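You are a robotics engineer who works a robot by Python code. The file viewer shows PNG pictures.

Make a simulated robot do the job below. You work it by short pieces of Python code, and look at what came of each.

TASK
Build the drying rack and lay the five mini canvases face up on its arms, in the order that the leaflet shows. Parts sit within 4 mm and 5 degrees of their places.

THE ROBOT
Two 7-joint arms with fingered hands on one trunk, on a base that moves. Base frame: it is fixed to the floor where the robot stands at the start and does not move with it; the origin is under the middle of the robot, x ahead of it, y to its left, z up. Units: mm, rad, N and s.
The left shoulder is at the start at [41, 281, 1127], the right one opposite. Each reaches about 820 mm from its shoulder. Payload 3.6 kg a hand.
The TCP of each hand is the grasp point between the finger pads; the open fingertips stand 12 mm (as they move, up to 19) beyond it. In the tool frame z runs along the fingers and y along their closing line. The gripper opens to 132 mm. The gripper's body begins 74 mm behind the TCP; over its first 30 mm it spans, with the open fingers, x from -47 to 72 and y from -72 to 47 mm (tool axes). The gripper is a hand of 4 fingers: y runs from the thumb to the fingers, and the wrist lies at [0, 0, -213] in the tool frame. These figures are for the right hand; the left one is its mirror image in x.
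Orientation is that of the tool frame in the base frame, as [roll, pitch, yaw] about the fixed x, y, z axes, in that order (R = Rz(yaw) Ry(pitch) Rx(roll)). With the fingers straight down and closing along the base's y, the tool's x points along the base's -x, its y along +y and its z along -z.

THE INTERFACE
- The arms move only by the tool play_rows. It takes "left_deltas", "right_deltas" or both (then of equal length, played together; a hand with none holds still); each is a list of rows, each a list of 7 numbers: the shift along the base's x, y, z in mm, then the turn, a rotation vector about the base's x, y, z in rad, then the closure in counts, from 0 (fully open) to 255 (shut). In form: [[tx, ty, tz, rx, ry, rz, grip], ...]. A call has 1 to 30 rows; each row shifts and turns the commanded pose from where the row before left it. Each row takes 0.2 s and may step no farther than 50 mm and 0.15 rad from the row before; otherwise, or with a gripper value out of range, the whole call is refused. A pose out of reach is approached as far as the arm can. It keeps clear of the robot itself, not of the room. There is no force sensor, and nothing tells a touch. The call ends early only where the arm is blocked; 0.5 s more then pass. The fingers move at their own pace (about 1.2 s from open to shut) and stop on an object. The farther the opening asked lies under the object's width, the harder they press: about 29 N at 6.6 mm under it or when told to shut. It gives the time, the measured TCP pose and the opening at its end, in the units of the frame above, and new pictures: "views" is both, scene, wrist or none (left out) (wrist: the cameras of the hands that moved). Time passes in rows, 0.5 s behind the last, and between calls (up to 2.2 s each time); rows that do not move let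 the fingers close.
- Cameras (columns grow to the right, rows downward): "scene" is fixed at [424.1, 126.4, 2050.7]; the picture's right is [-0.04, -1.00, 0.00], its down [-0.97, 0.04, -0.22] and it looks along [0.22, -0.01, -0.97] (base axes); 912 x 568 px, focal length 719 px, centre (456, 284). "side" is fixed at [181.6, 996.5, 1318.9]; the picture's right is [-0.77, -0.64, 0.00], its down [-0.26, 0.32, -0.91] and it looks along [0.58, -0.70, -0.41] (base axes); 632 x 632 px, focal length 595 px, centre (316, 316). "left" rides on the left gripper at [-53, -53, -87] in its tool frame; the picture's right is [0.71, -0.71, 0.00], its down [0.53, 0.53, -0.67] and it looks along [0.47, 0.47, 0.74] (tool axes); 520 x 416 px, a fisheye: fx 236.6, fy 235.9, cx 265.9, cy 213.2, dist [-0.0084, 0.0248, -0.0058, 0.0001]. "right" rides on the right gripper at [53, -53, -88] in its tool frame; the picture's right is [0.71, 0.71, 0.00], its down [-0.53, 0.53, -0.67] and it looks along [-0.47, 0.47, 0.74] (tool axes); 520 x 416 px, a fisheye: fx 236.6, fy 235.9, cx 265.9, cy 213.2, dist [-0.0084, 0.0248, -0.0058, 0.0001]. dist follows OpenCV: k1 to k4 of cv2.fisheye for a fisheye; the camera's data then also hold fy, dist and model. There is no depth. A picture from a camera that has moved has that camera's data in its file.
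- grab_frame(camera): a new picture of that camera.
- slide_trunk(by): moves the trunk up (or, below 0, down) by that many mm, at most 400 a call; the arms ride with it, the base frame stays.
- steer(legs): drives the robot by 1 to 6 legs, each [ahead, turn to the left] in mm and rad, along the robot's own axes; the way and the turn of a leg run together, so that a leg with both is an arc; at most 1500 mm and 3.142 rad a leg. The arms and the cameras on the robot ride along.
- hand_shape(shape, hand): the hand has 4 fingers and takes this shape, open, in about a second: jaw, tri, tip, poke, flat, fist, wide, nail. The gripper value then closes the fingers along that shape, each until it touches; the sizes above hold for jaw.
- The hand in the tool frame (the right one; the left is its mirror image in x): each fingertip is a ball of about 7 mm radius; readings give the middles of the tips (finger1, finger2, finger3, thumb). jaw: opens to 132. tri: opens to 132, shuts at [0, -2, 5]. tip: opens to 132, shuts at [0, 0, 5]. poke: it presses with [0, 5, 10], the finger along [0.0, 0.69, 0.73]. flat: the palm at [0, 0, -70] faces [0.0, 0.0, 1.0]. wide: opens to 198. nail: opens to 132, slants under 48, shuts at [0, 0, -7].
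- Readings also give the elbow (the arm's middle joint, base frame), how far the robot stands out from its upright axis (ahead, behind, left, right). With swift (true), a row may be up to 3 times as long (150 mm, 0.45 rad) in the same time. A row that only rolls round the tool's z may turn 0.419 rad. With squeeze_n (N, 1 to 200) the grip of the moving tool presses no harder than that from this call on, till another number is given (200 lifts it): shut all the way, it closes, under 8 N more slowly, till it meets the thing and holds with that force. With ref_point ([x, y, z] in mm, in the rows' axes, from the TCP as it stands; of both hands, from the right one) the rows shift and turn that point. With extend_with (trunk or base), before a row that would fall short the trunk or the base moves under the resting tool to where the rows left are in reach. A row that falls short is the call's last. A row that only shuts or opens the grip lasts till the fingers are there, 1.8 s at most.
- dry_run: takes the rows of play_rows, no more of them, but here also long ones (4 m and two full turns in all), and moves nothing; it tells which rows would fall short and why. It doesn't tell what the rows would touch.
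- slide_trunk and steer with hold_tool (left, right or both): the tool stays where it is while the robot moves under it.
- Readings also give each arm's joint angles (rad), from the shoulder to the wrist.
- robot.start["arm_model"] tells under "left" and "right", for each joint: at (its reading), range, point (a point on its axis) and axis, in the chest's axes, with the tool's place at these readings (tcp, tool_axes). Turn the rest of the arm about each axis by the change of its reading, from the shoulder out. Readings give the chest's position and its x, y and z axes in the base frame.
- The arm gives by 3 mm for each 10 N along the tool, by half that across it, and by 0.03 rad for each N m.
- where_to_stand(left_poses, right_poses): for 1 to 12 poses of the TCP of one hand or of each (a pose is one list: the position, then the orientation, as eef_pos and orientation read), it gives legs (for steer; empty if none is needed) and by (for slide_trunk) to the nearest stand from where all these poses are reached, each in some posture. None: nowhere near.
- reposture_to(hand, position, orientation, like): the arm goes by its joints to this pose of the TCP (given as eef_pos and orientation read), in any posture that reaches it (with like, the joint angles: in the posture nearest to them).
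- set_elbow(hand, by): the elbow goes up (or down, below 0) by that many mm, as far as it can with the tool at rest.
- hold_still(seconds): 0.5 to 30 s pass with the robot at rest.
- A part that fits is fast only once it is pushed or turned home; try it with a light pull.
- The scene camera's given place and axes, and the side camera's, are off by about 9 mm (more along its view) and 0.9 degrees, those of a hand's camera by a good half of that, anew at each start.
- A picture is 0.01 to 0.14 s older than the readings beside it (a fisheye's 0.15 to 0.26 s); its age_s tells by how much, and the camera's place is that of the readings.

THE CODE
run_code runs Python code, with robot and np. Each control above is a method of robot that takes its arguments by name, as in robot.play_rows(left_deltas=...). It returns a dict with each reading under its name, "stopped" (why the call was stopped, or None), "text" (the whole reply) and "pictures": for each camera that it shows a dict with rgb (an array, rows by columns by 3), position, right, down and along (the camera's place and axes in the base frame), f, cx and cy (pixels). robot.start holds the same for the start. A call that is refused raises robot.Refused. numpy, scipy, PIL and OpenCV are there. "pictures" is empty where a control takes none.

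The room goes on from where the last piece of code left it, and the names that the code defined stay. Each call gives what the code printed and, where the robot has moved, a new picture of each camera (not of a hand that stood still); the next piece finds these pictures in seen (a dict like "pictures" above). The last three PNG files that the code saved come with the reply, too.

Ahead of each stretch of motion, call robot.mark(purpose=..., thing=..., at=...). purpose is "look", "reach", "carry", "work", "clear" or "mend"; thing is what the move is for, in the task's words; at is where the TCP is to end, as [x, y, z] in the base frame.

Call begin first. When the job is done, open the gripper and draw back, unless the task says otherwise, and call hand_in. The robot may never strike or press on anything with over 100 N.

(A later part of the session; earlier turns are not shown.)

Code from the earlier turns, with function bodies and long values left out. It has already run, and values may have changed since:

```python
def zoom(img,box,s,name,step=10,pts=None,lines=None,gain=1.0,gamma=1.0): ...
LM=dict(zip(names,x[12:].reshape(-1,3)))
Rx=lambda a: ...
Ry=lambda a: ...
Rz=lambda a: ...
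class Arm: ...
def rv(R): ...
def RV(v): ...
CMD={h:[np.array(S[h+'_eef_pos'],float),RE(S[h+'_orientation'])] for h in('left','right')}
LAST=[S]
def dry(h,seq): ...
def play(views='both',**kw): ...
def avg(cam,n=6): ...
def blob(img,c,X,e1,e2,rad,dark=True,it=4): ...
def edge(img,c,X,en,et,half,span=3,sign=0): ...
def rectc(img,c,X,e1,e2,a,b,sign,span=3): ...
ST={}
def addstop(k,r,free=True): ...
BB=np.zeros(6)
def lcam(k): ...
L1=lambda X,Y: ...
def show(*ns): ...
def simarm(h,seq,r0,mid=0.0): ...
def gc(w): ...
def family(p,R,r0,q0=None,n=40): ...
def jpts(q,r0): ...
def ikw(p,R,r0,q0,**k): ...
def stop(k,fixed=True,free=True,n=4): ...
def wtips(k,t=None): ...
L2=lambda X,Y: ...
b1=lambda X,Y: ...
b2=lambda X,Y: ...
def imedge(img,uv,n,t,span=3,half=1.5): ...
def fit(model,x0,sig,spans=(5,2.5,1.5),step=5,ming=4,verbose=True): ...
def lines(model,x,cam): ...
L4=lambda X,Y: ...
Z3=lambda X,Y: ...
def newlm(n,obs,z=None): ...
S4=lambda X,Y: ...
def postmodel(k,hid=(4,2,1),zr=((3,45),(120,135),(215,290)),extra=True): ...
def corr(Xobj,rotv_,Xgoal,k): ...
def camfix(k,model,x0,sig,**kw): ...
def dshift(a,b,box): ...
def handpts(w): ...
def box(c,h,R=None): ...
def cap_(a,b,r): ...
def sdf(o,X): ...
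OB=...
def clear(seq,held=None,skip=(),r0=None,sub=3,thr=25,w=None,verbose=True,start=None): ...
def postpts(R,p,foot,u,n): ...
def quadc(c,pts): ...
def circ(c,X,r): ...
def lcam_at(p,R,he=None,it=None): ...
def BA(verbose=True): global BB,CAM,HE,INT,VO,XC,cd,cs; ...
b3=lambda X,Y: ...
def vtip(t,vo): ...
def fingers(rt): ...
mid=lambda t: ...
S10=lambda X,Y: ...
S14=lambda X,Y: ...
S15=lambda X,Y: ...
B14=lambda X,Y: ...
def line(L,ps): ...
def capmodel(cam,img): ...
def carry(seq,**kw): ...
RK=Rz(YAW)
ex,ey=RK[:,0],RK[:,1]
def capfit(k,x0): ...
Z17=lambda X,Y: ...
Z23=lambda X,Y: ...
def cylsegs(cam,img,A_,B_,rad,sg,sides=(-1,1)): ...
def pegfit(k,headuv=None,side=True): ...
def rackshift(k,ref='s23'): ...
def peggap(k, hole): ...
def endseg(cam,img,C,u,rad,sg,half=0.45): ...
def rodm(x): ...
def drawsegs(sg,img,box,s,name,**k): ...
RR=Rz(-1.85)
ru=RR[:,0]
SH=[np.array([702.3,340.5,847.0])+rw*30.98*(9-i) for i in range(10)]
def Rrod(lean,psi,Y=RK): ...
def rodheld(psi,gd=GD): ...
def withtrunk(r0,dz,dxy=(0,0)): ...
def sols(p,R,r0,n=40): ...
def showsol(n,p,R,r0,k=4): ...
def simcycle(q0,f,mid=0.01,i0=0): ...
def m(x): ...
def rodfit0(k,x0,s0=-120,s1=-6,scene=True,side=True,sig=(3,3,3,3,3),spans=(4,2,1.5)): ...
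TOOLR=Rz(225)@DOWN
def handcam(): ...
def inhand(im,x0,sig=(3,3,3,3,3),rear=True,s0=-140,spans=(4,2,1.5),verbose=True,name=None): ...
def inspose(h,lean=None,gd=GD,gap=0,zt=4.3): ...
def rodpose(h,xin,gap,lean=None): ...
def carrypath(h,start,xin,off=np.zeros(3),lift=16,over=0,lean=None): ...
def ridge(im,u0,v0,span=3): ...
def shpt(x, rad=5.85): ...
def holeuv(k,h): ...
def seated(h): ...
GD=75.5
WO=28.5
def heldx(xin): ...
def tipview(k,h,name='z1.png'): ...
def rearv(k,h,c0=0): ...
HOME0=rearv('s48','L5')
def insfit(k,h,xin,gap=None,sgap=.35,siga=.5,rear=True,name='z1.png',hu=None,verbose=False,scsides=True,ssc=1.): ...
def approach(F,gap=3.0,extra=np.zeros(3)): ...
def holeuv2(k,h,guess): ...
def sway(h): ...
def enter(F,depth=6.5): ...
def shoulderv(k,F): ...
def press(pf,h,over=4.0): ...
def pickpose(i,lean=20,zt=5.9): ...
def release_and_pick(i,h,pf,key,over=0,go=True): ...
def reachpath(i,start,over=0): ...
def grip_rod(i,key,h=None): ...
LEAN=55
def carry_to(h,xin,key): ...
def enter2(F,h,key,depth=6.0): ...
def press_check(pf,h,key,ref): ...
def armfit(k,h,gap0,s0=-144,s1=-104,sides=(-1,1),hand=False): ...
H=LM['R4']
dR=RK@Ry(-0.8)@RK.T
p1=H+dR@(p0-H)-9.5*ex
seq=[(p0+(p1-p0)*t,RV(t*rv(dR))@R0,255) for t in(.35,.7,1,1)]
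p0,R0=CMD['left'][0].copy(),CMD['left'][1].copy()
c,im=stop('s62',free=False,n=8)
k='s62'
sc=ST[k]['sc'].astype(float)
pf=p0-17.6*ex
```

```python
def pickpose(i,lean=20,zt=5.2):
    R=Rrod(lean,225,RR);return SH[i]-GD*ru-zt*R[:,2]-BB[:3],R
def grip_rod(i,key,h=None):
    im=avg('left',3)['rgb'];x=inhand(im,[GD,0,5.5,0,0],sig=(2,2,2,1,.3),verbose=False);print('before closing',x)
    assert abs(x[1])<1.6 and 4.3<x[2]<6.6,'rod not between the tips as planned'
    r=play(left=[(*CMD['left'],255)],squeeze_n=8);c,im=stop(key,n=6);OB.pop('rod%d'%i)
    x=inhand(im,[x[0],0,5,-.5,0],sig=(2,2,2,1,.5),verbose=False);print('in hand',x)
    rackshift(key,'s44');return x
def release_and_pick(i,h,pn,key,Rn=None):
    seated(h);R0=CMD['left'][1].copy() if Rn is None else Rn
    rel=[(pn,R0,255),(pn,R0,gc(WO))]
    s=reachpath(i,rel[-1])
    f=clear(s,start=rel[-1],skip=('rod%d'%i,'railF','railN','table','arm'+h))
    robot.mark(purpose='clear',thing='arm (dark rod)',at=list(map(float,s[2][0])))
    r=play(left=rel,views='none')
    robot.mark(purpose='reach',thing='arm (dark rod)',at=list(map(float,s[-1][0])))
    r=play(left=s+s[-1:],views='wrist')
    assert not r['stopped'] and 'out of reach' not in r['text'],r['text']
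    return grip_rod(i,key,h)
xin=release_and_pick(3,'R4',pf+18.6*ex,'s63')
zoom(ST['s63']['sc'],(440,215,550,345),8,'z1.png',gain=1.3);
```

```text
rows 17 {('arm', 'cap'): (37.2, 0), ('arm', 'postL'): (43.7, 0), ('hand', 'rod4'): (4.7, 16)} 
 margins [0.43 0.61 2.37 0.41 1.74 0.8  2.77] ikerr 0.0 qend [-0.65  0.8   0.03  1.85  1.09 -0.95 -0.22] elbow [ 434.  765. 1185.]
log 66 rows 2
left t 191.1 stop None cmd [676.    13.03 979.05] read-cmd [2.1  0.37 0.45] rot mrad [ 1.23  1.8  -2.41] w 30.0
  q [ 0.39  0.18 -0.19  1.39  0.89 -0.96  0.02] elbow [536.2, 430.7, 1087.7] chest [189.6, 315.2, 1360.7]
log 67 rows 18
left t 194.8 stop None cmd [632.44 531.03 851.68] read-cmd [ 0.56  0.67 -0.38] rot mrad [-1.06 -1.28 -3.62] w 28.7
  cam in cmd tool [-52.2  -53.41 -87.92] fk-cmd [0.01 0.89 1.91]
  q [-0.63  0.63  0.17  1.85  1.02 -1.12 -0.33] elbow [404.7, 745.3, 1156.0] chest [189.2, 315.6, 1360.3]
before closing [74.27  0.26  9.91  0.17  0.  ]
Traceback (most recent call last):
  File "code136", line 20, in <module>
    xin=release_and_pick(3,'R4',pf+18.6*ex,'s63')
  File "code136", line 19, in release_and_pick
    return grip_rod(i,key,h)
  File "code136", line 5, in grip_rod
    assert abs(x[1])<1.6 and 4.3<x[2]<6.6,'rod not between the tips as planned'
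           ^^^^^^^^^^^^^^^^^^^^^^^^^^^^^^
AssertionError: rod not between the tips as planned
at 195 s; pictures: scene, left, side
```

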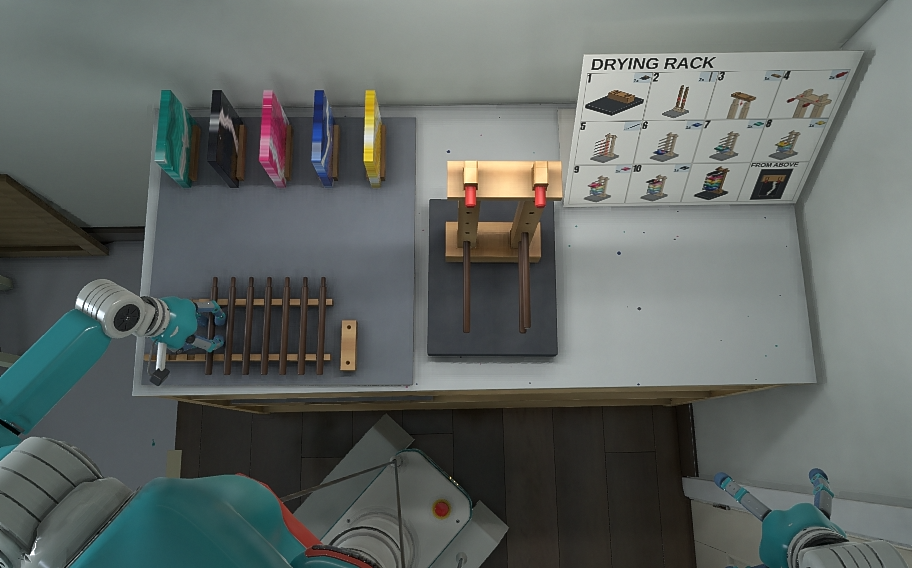

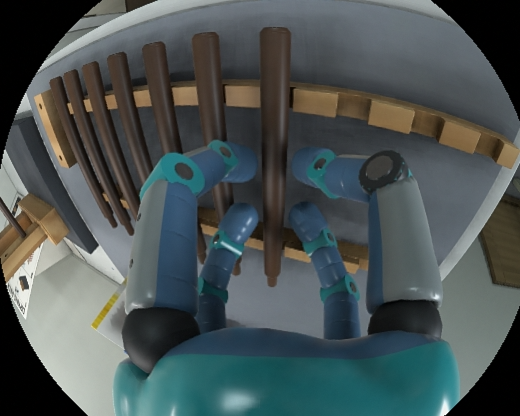

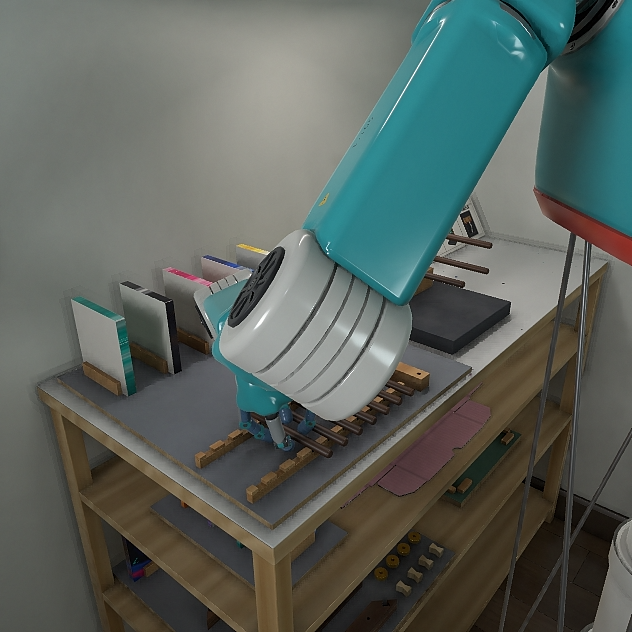

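```python
def grip_rod(i,key,h=None,check=True):
    im=avg('left',3)['rgb'];x=inhand(im,[GD,0,5.5,0,0],sig=(2,2,2,1,.3),verbose=False);print('before closing',x)
    if check: assert abs(x[1])<1.6 and 4.3<x[2]<6.8,'rod not between the tips as planned'
    r=play(left=[(*CMD['left'],255)],squeeze_n=8);c,im=stop(key,n=6);OB.pop('rod%d'%i)
    x=inhand(im,[x[0],0,5,-.5,0],sig=(2,2,2,1,.5),verbose=False);print('in hand',x)
    rackshift(key,'s44');return x
def release_and_pick(i,h,pn,key,Rn=None):
    seated(h);R0=CMD['left'][1].copy() if Rn is None else Rn
    rel=[(pn,R0,255),(pn,R0,gc(WO))]
    s=reachpath(i,rel[-1])
    f=clear(s,start=rel[-1],skip=('rod%d'%i,'railF','railN','table','arm'+h))
    robot.mark(purpose='clear',thing='arm (dark rod)',at=list(map(float,s[2][0])))
    r=play(left=rel,views='none')
    robot.mark(purpose='reach',thing='arm (dark rod)',at=list(map(float,s[-1][0])))
    r=play(left=s+s[-1:]*2)
    assert not r['stopped'] and 'out of reach' not in r['text'],r['text']
    return grip_rod(i,key,h)
xin=grip_rod(3,'s63',check=False)
zoom(ST['s63']['sc'],(440,215,550,345),8,'z1.png',gain=1.3);print(armfit('s63','R4',0,sides=(1,)))
```

```text
before closing [74.27  0.26  9.91  0.18 -0.  ]
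log 68 rows 1
left t 195.9 stop None cmd [632.44 531.03 851.68] read-cmd [ 0.46  0.27 -0.08] rot mrad [-1.06 -1.28 -3.62] w 15.6
  cam in cmd tool [-52.67 -53.2  -88.06] fk-cmd [-0.34  0.29  1.86]
  q [-0.63  0.63  0.17  1.85  1.02 -1.12 -0.33] elbow [404.7, 745.3, 1156.0] chest [189.2, 315.6, 1360.3]
in hand [75.37  0.54  4.69  0.21  0.39]
shift px: left top [-0.06 -0.18] right top [-0.16 -0.16] slab [-0.34  0.05] [-0.05 -0.07]
[ 0.54 -0.71]
at 196 s; pictures: scene, left, side, z1.png
```

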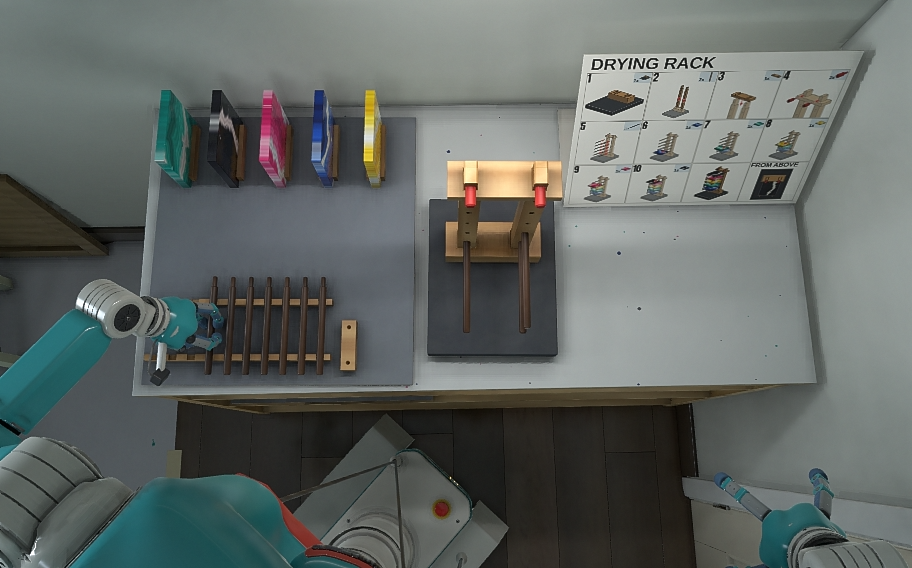

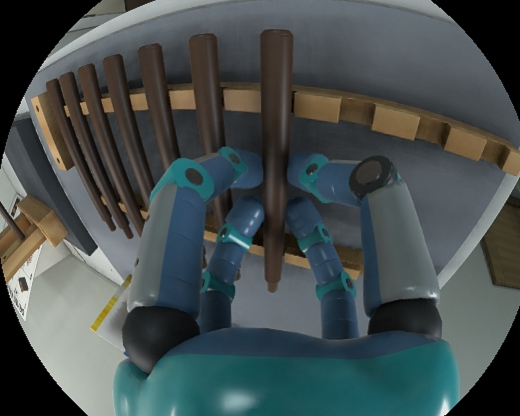

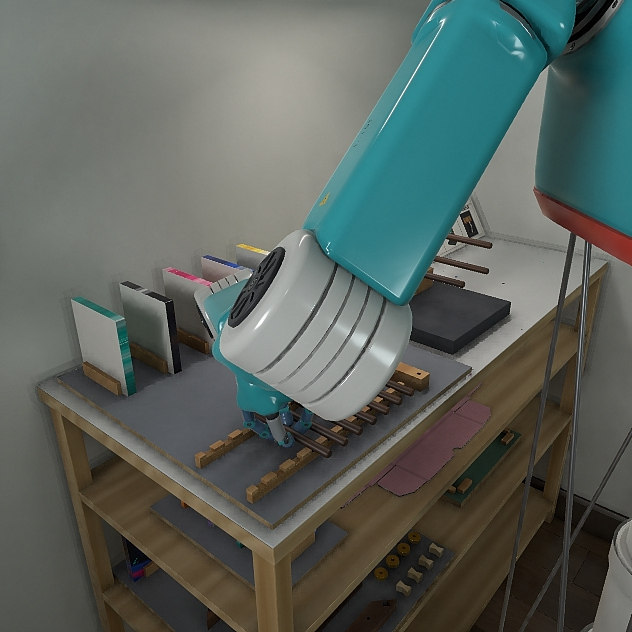

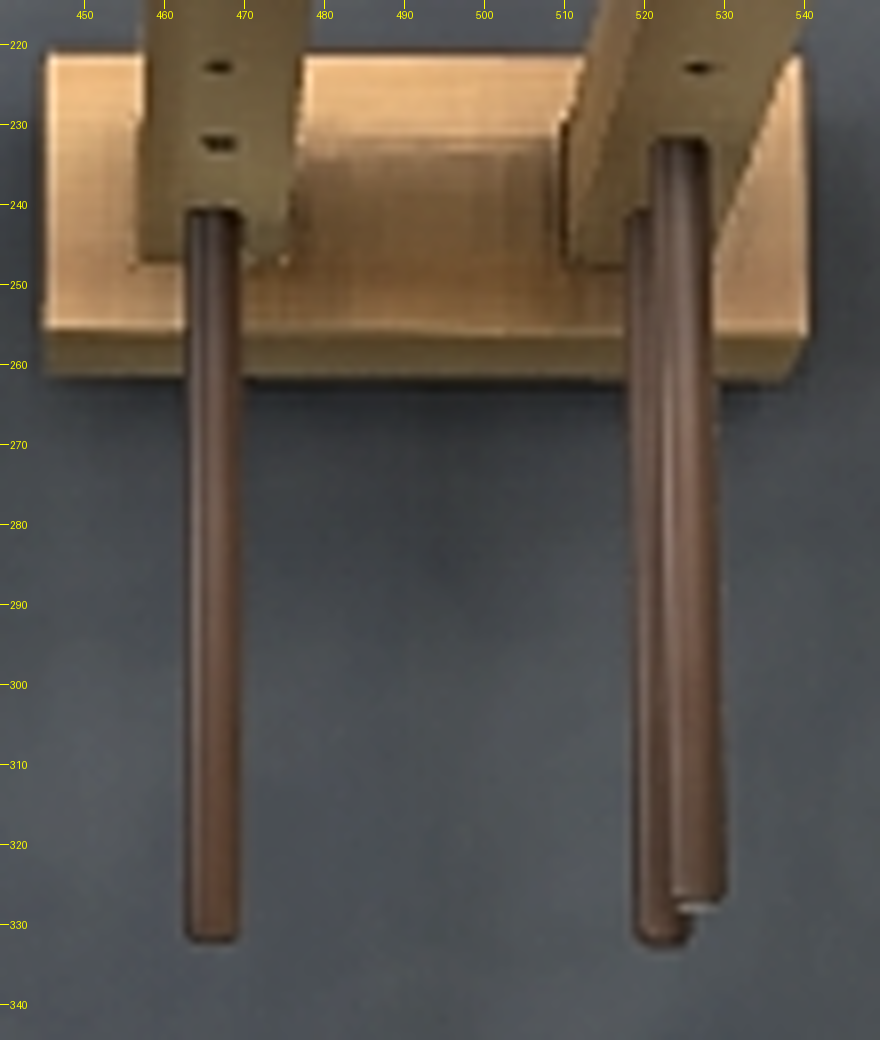

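```python
r=robot.hold_still(seconds=0.5);LAST[0]=r
c,im=stop('s64',fixed=False,n=6);print(r['clock'],ST['s64']['tips'].tolist(),r['left_gripper_width'])
xin=inhand(im,xin,sig=(2,2,2,1,.5),name='z1.png')
```

```text
196.4 [[-14.0, 0.0, 4.7], [-0.1, 13.9, 4.8], [13.6, 0.1, 5.7], [-0.4, -13.6, 4.8]] 16.0
seg res -0.1/0.2 0.1/0.3 0.1/0.4 -0.1/0.4 -0.0/0.4 0.2/0.6 0.0/0.0 0.0/0.1
pt res []
x [75.67  0.27  4.18 -0.32 -0.6 ] 
sd [0.04 0.03 0.24 0.03 0.16]
at 196 s; pictures: scene, side, z1.png
```

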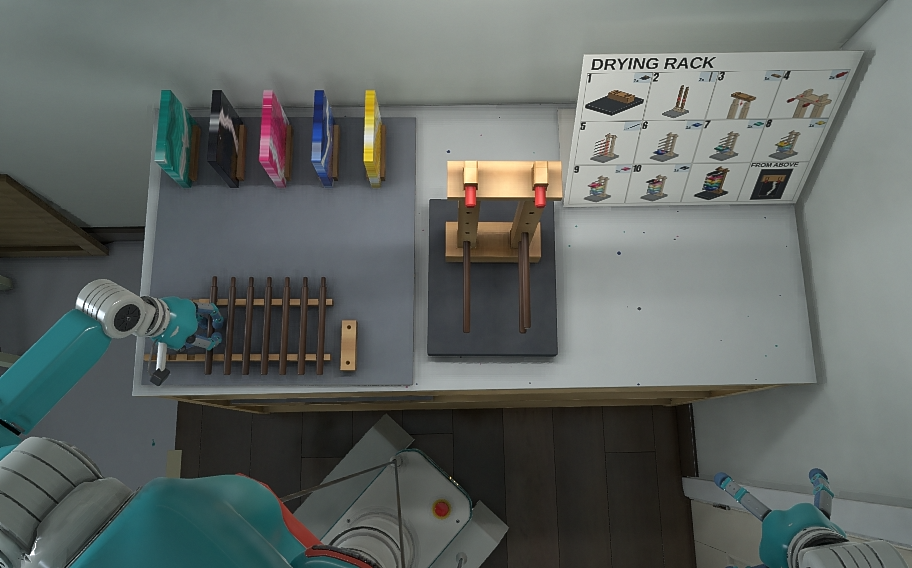

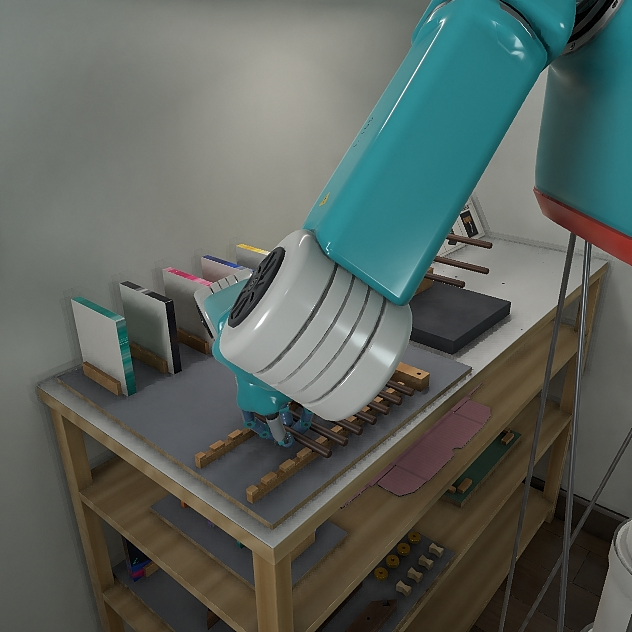

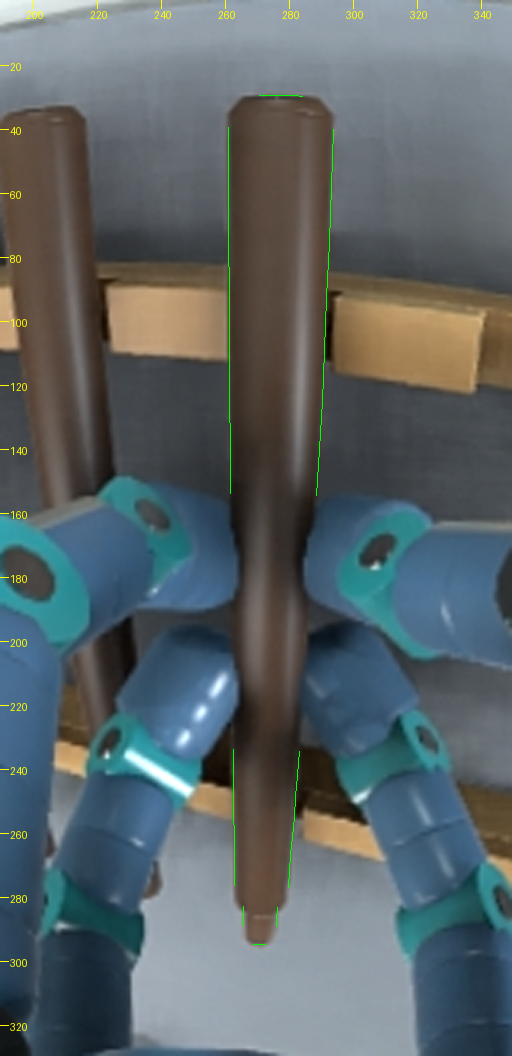

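```python
PRE=0.5  # nose-down pitch: the post leans back as soon as it is pushed
def rodpose(h,xin,gap,lean=None):
    Q=RK@Ry(PRE);Rh=Q@Rx(-(LEAN if lean is None else lean))@(Rz(xin[3])@Ry(xin[4])).T
    G=LM[h]-(gap-18)*ex-(xin[0]+18)*Q[:,0]
    return G-Rh@np.array([0,xin[1],-xin[2]])-BB[:3],Rh@TOOLR
def carry_to(h,xin,key,usegap=True):
    s=carrypath(h,(*CMD['left'],255),xin)
    f=clear(s,held=heldx(xin),w=18,skip=('railF','railN','table'))
    t=dry('left',s);assert t.startswith('every'),t
    robot.mark(purpose='carry',thing='arm (dark rod)',at=list(map(float,rodpose(h,xin,0)[0])))
    r=carry(s);c,im=stop(key,n=12)
    g=rearv(key,h,34)-HOME0;print('gap',g,'tip gap',g-18)
    insfit(key,h,xin,name=None,scsides=False)
    F=insfit(key,h,xin,gap=g if usegap else None,name='z2.png',scsides=False);tipview(key,h);return F
def enter2(F,h,key,depth=6.0):
    an=np.cross(RK@Ry(PRE)[:,0],F['u']);pf,R1=corr(F['tip'],an*(np.degrees(np.linalg.norm(an))>0.35),F['H'],F['k']);depth=depth+0.7*sway(h)
    robot.mark(purpose='work',thing='arm (dark rod)',at=list(map(float,pf+18*ex)))
    n=int(np.ceil((depth+1)/3.3));ss=[-10.5,-5]+list(np.linspace(-1,depth,n+1));seq=[(pf+s*ex,R1,255) for s in ss];seq+=seq[-1:]
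    carry(seq);stop(key,free=False,n=8)
    print('deflection',(ST[key]['pr']-ST[key]['pc']-BB[:3])@RK,'commanded depth',depth);rackshift(key,F['k']);tipview(key,h);return pf
F=carry_to('L4',xin,'s65')
```

```text
rows 15 {('hand', 'rod4'): (8.1, 0), ('held', 'rod4'): (20.0, 0), ('held', 'postL'): (16.5, 14)} 
 margins [0.49 0.71 2.32 0.46 1.7  0.84 2.69] ikerr 0.0 qend [ 0.12  0.32 -0.23  1.75  0.89 -0.96  0.14] elbow [ 510.  524. 1069.]
log 69 rows 15
left t 199.9 stop None cmd [643.25 100.64 978.54] read-cmd [ 0.75 -1.34  0.86] rot mrad [-2.95  0.06 -3.42] w 15.3
  cam in cmd tool [-52.44 -50.9  -86.95] fk-cmd [ 1.07 -0.71  2.17]
  q [ 0.1   0.23 -0.15  1.75  0.86 -1.04  0.07] elbow [491.1, 509.7, 1063.8] chest [189.5, 315.3, 1361.1]
gap 31.89 tip gap 13.89
hole uv [271.76 300.3 ] sh v 285.79 in hand [75.77  0.25  4.24 -0.45 -0.47] dp [ 0.14 -0.06  0.67] dH [ 0.    0.02 -0.06] 
tip-hole (rack axes) [-15.6   -0.94   1.19] in hand axes [-15.61  -1.34  -0.34] rod yaw,pitch deg [-0.25  0.41]
hole uv [271.76 300.3 ] sh v 285.79 in hand [75.78  0.25  4.21 -0.45 -0.44] dp [ 1.18 -0.47  0.39] dH [-0.09  0.05 -0.04] 
tip-hole (rack axes) [-14.44  -1.4    0.82] in hand axes [-14.44  -1.31  -0.92] rod yaw,pitch deg [-0.3   0.47]
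at 200 s; pictures: scene, left, side, z2.png, z1.png
```

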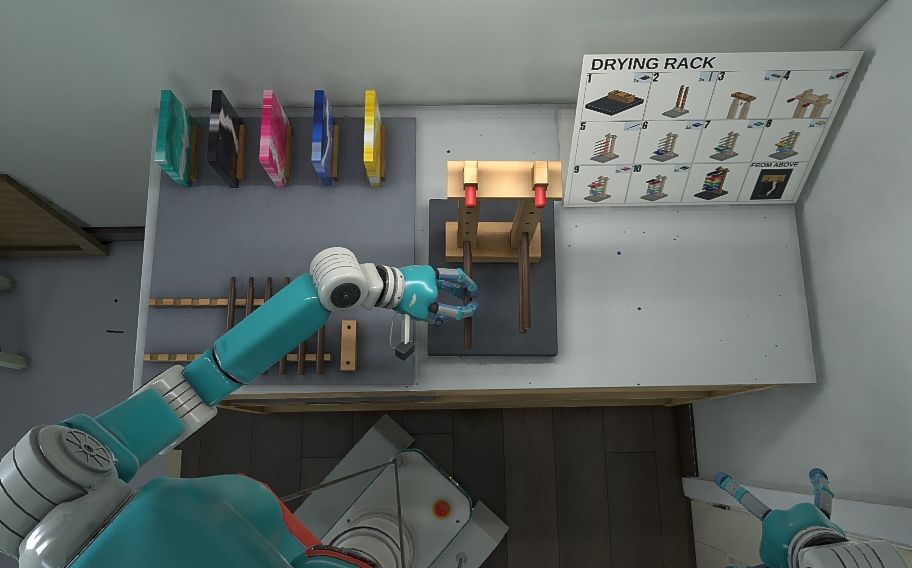

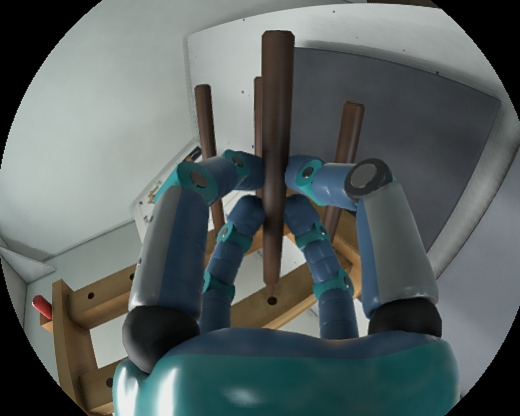

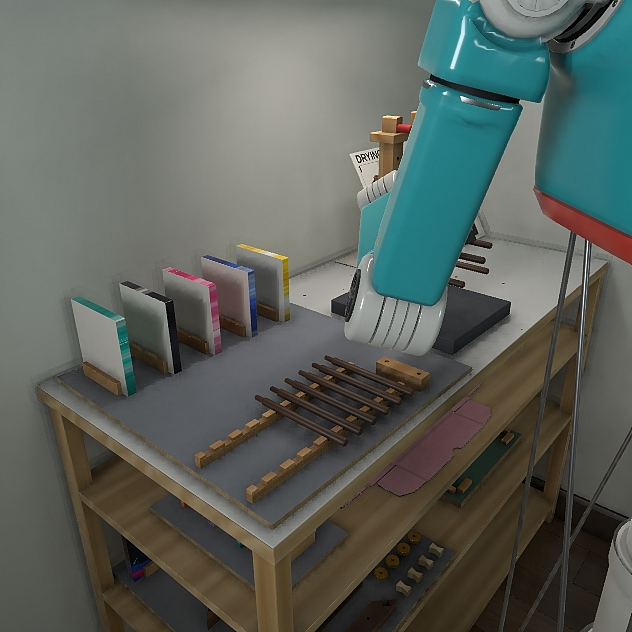

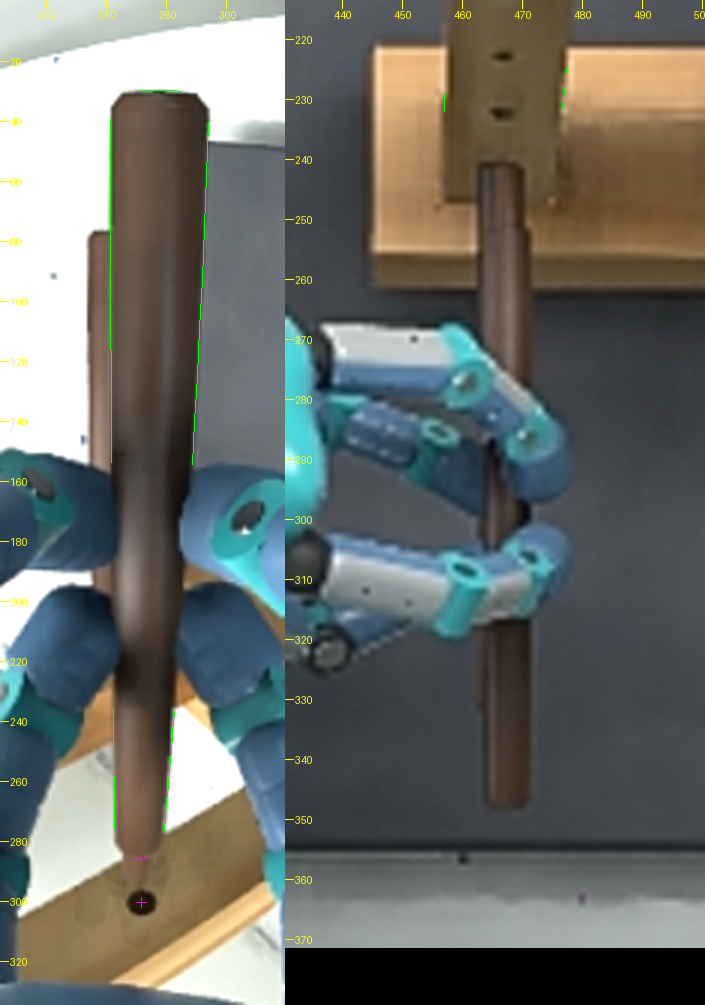

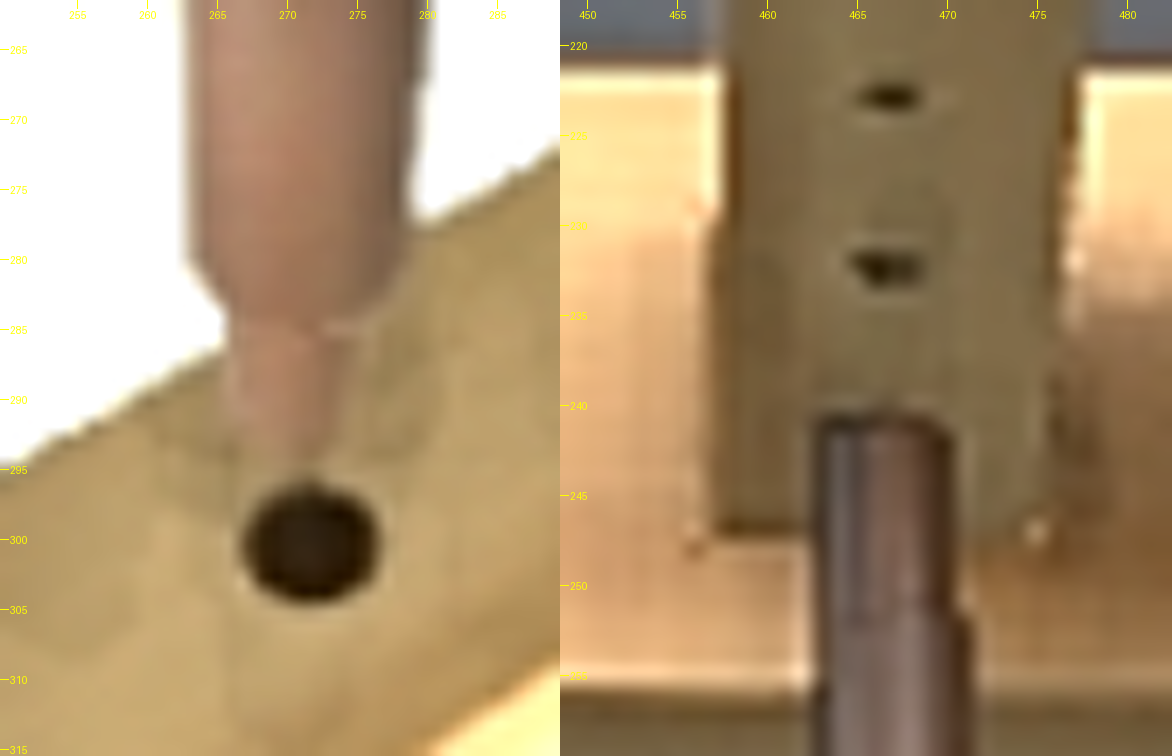

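```python
pf=enter2(F,'L4','s66')
```

```text
log 70 rows 7
left t 201.8 stop None cmd [664.87 101.22 977.72] read-cmd [ 0.93 -0.12 -0.02] rot mrad [-2.95  0.06 -3.42] w 15.5
  cam in cmd tool [-52.5  -51.65 -87.82] fk-cmd [0.76 0.26 3.87]
  q [ 0.14  0.24 -0.11  1.69  0.91 -1.05  0.02] elbow [502.7, 502.3, 1066.8] chest [189.6, 315.6, 1362.5]
deflection [ 0.45  0.43 -0.22] commanded depth 7.15020902876297
shift px: left top [-0.11 -3.32] right top [0.07 0.05] slab [ 0.02 -0.05] [-0.02 -0.04]
at 202 s; pictures: scene, left, side, z1.png
```

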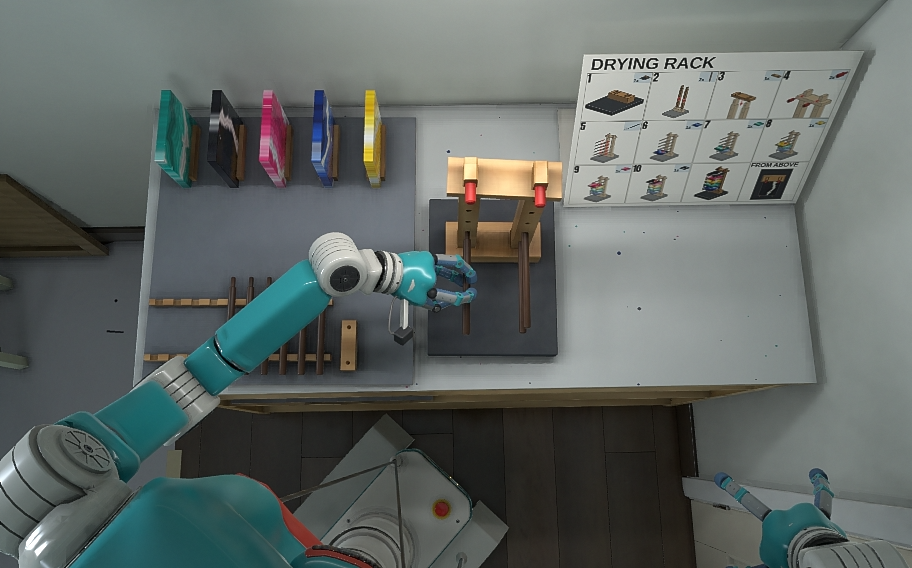

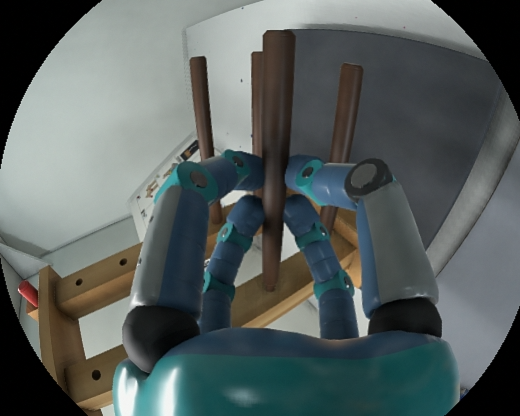

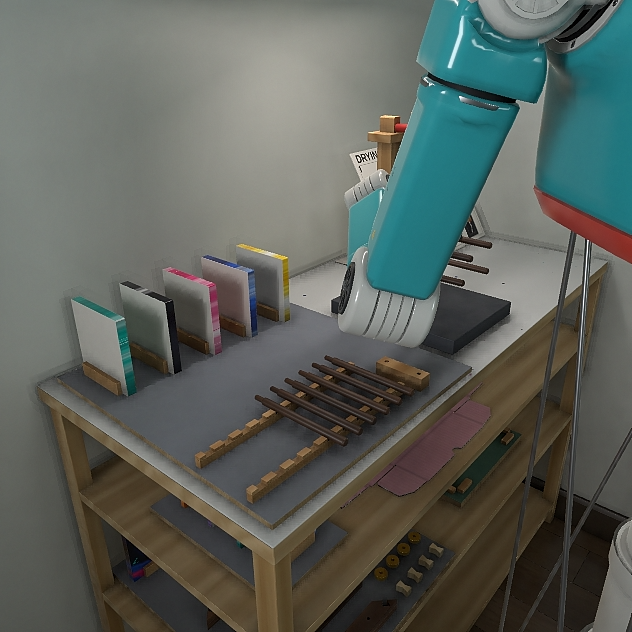

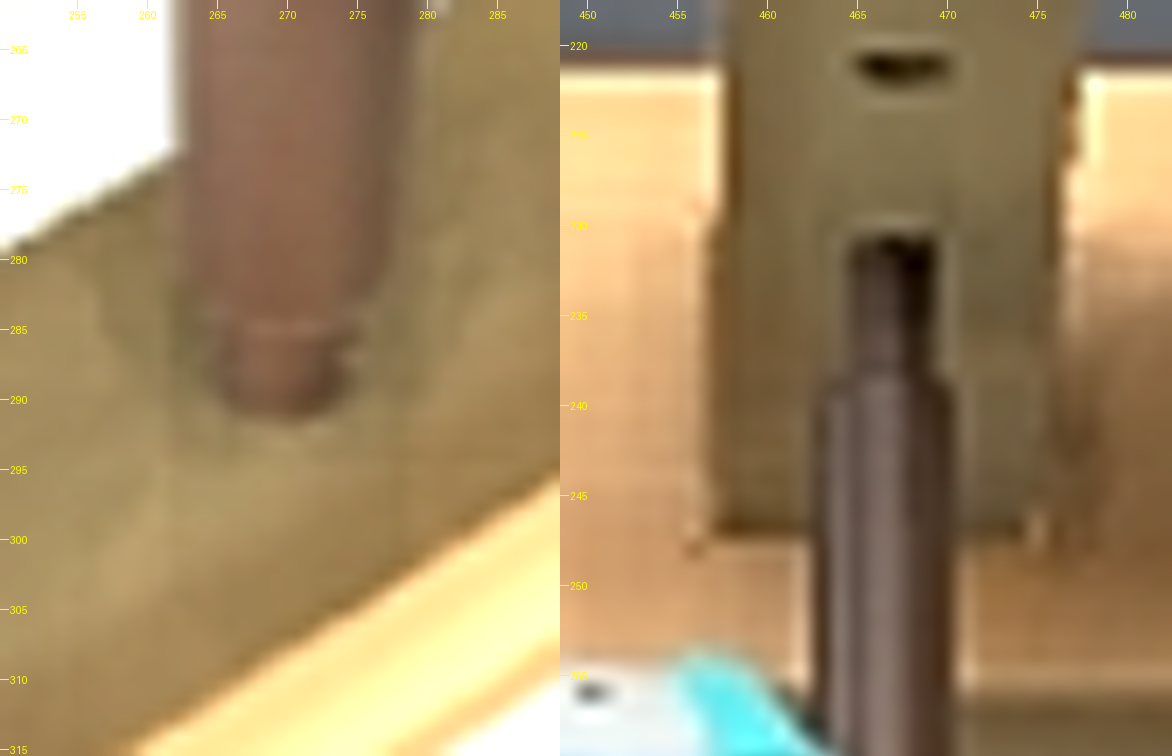

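```python
def pitched(p,R,h,deg):
    dR=RK@Ry(deg)@RK.T;H=LM[h];return H+dR@(p-H),dR@R
def press(pf,h,key,ref,over=4.5):
    p0,R0=CMD['left'][0].copy(),CMD['left'][1].copy();s0=(p0-pf)@ex;s1=18+sway(h)+over
    n=int(np.ceil((s1-2-s0)/4.2));ss=list(np.linspace(s0,s1-2,n+1)[1:])+[s1,s1]
    carry([(*pitched(pf+s*ex,R0,h,0.3*min(1,(i+1)/2)),255) for i,s in enumerate(ss)])
    c,im=stop(key,free=False,n=8);press.R0=R0
    print('deflection',(ST[key]['pr']-ST[key]['pc']-BB[:3])@RK);rackshift(key,ref);tipview(key,h)
    x=inhand(im,F['x'][:5],sig=(2,.5,.4,.5,.3),verbose=False);print('in hand',x,'was',F['x'][:5]);return x[0]-F['x'][0]
def pull(pf,h,key,ref,slip=0):
    p0,R0=CMD['left'][0].copy(),CMD['left'][1].copy();s2=18-slip-2.0-0.75*sway(h)
    p1,R1=pitched(pf+s2*ex,press.R0,h,-PRE-0.4);m=int(np.ceil(np.linalg.norm(p1-p0)/4))
    seq=[(p0+(p1-p0)*t,RV(t*rv(R1@R0.T))@R0,255) for t in np.linspace(0,1,m+1)[1:]];carry(seq+seq[-1:])
    c,im=stop(key,free=False,n=8)
    print('deflection',(ST[key]['pr']-ST[key]['pc']-BB[:3])@RK);rackshift(key,ref);tipview(key,h)
    return pitched(pf+(18.3-slip)*ex,press.R0,h,-PRE)
slip=press(pf,'L4','s67','s65')
```

```text
log 71 rows 6
left t 203.5 stop None cmd [681.87 100.57 978.09] read-cmd [-2.57 -0.97  0.11] rot mrad [-4.27  2.15 -5.19] w 15.7
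  cam in cmd tool [-54.01 -53.2  -87.51] fk-cmd [-1.01  0.47  2.94]
  q [ 0.17  0.26 -0.09  1.64  0.94 -1.05 -0.01] elbow [512.2, 499.9, 1068.6] chest [189.2, 315.5, 1362.0]
deflection [-3.01 -0.55 -0.1 ]
shift px: left top [-0.16 -4.12] right top [-0.01 -0.73] slab [ 0.04 -0.18] [-0.02 -0.1 ]
in hand [74.87 -0.17  1.25 -0.79  2.25] was [75.78  0.25  4.21 -0.45 -0.44]
at 203 s; pictures: scene, left, side, z1.png
```

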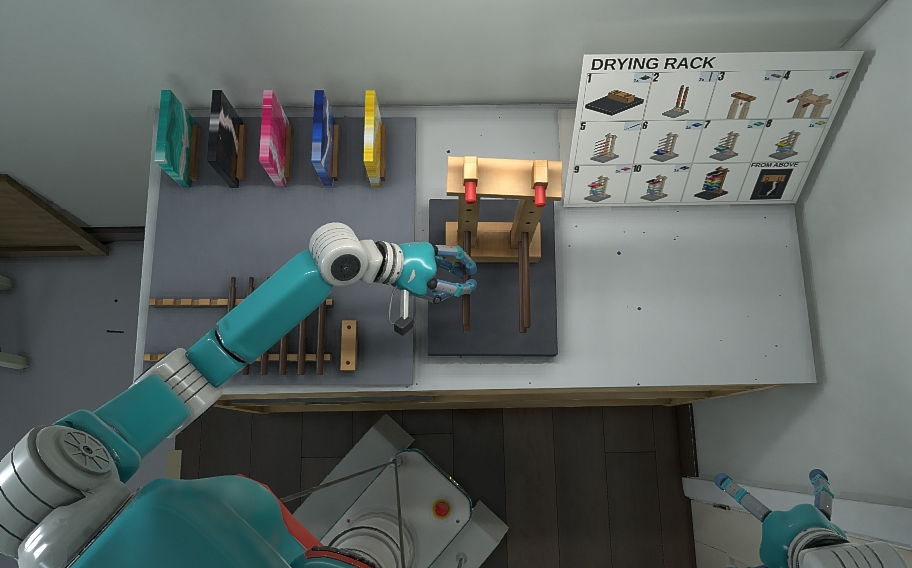

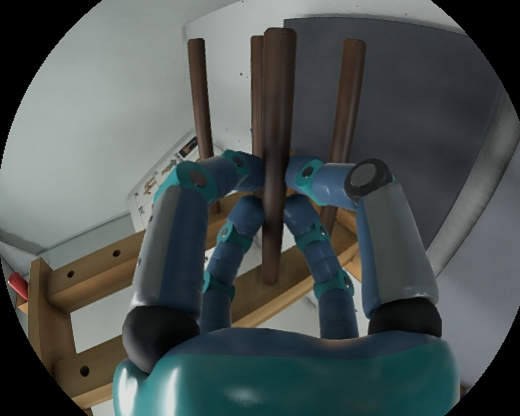

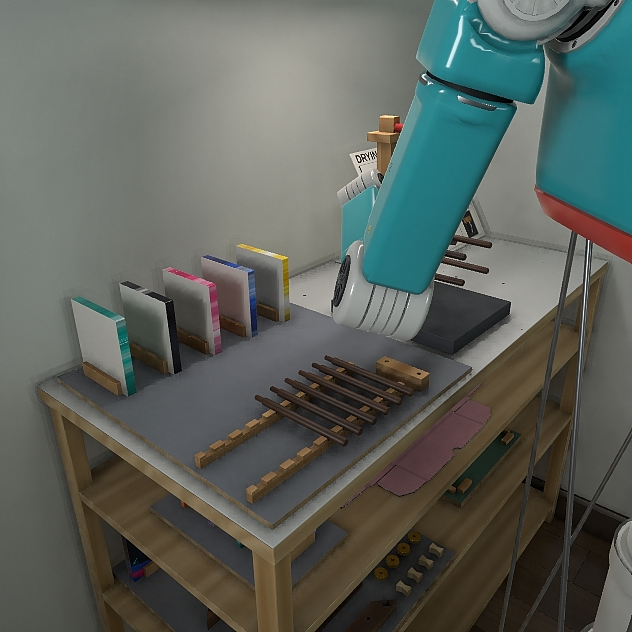

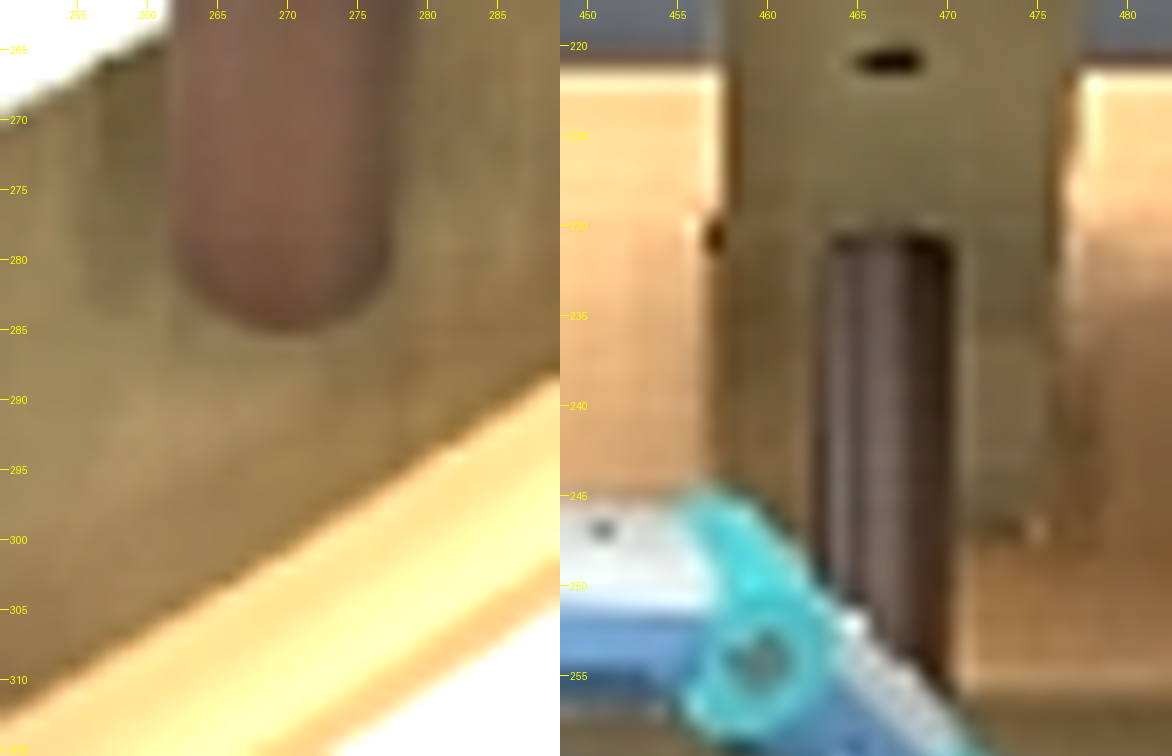

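```python
def held_ok(key,ref,h):
    b=(442,152,485,172) if h[0]=='L' else (525,152,566,172);d=dshift(ST[ref]['sc'],ST[key]['sc'],b)
    e=(ST[key]['pr']-ST[key]['pc']-BB[:3])@ex;print('post top forward px',d,'pull deflection %.1f'%e);return d is not None and d[1]>1.0
pn,Rn=pull(pf,'L4','s68','s65',slip=-0.5)
assert held_ok('s68','s65','L4')
def grip_rod(i,key,h=None,check=True):
    im=avg('left',3)['rgb'];x=inhand(im,[GD,0,5.5,0,0],sig=(2,2,2,1,.3),verbose=False);print('before closing',x)
    if check: assert abs(x[1])<1.6 and 4.3<x[2]<6.8,'rod not between the tips as planned'
    r=play(left=[(*CMD['left'],255)]*2,squeeze_n=8);c,im=stop(key,n=6);OB.pop('rod%d'%i)
    x=inhand(im,[x[0],0,5,-.5,0],sig=(2,2,2,1,.5),verbose=False);print('in hand',x)
    rackshift(key,'s44');return x
xin=release_and_pick(4,'L4',pn,'s69',Rn)
zoom(ST['s69']['sc'],(440,205,550,345),7,'z2.png',gain=1.3);
```

```text
log 72 rows 4
left t 204.8 stop None cmd [672.96 100.91 976.46] read-cmd [ 2.04 -0.31  1.34] rot mrad [-1.57  3.76  1.09] w 15.6
  cam in cmd tool [-51.5 -51.2 -87.7] fk-cmd [ 2.82 -0.74  2.54]
  q [ 0.15  0.26 -0.11  1.66  0.92 -1.04  0.  ] elbow [508.1, 502.8, 1067.7] chest [190.8, 314.2, 1361.8]
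deflection [1.57 0.29 1.14]
shift px: left top [-0.31  3.56] right top [0.11 2.68] slab [ 0.05 -0.2 ] [0.05 1.87]
post top forward px [-0.31  3.56] pull deflection 1.6
rows 14 {('hand', 'rod5'): (4.7, 13)} 
 margins [0.5  0.68 2.46 0.4  1.83 0.76 2.81] ikerr 0.0 qend [-0.59  0.73  0.01  1.88  0.99 -1.02 -0.16] elbow [ 433.  748. 1165.]
log 73 rows 2
left t 206.3 stop None cmd [676.5  100.77 977.05] read-cmd [ 0.7  -1.27 -0.05] rot mrad [-3.21 -0.55 -1.9 ] w 28.7
  q [ 0.16  0.26 -0.1   1.66  0.93 -1.04 -0.  ] elbow [510.9, 504.1, 1068.6] chest [190.4, 314.3, 1361.8]
log 74 rows 16
left t 209.6 stop None cmd [631.44 500.07 851.68] read-cmd [ 1.36 -0.97  1.12] rot mrad [-2.17  4.39 -2.35] w 28.6
  cam in cmd tool [-51.79 -51.67 -89.38] fk-cmd [0.24 1.16 2.41]
  q [-0.58  0.61  0.12  1.88  0.95 -1.14 -0.24] elbow [409.8, 732.0, 1143.7] chest [188.9, 316.6, 1360.5]
before closing [74.21  0.14  6.3  -0.08 -0.42]
log 75 rows 2
left t 210.9 stop None cmd [631.44 500.07 851.68] read-cmd [ 1.36 -0.77  1.22] rot mrad [-2.17  4.39 -2.35] w 16.2
  cam in cmd tool [-51.69 -51.78 -89.54] fk-cmd [0.68 1.03 2.76]
  q [-0.58  0.61  0.12  1.88  0.95 -1.14 -0.24] elbow [409.8, 732.0, 1143.7] chest [188.7, 316.7, 1360.5]
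in hand [74.47  0.01  6.42 -0.05 -0.2 ]
shift px: left top [-0.   -0.04] right top [-0.1   0.05] slab [-0.35  0.08] [-0.04 -0.06]
at 211 s; pictures: scene, left, side, z1.png, z2.png
```

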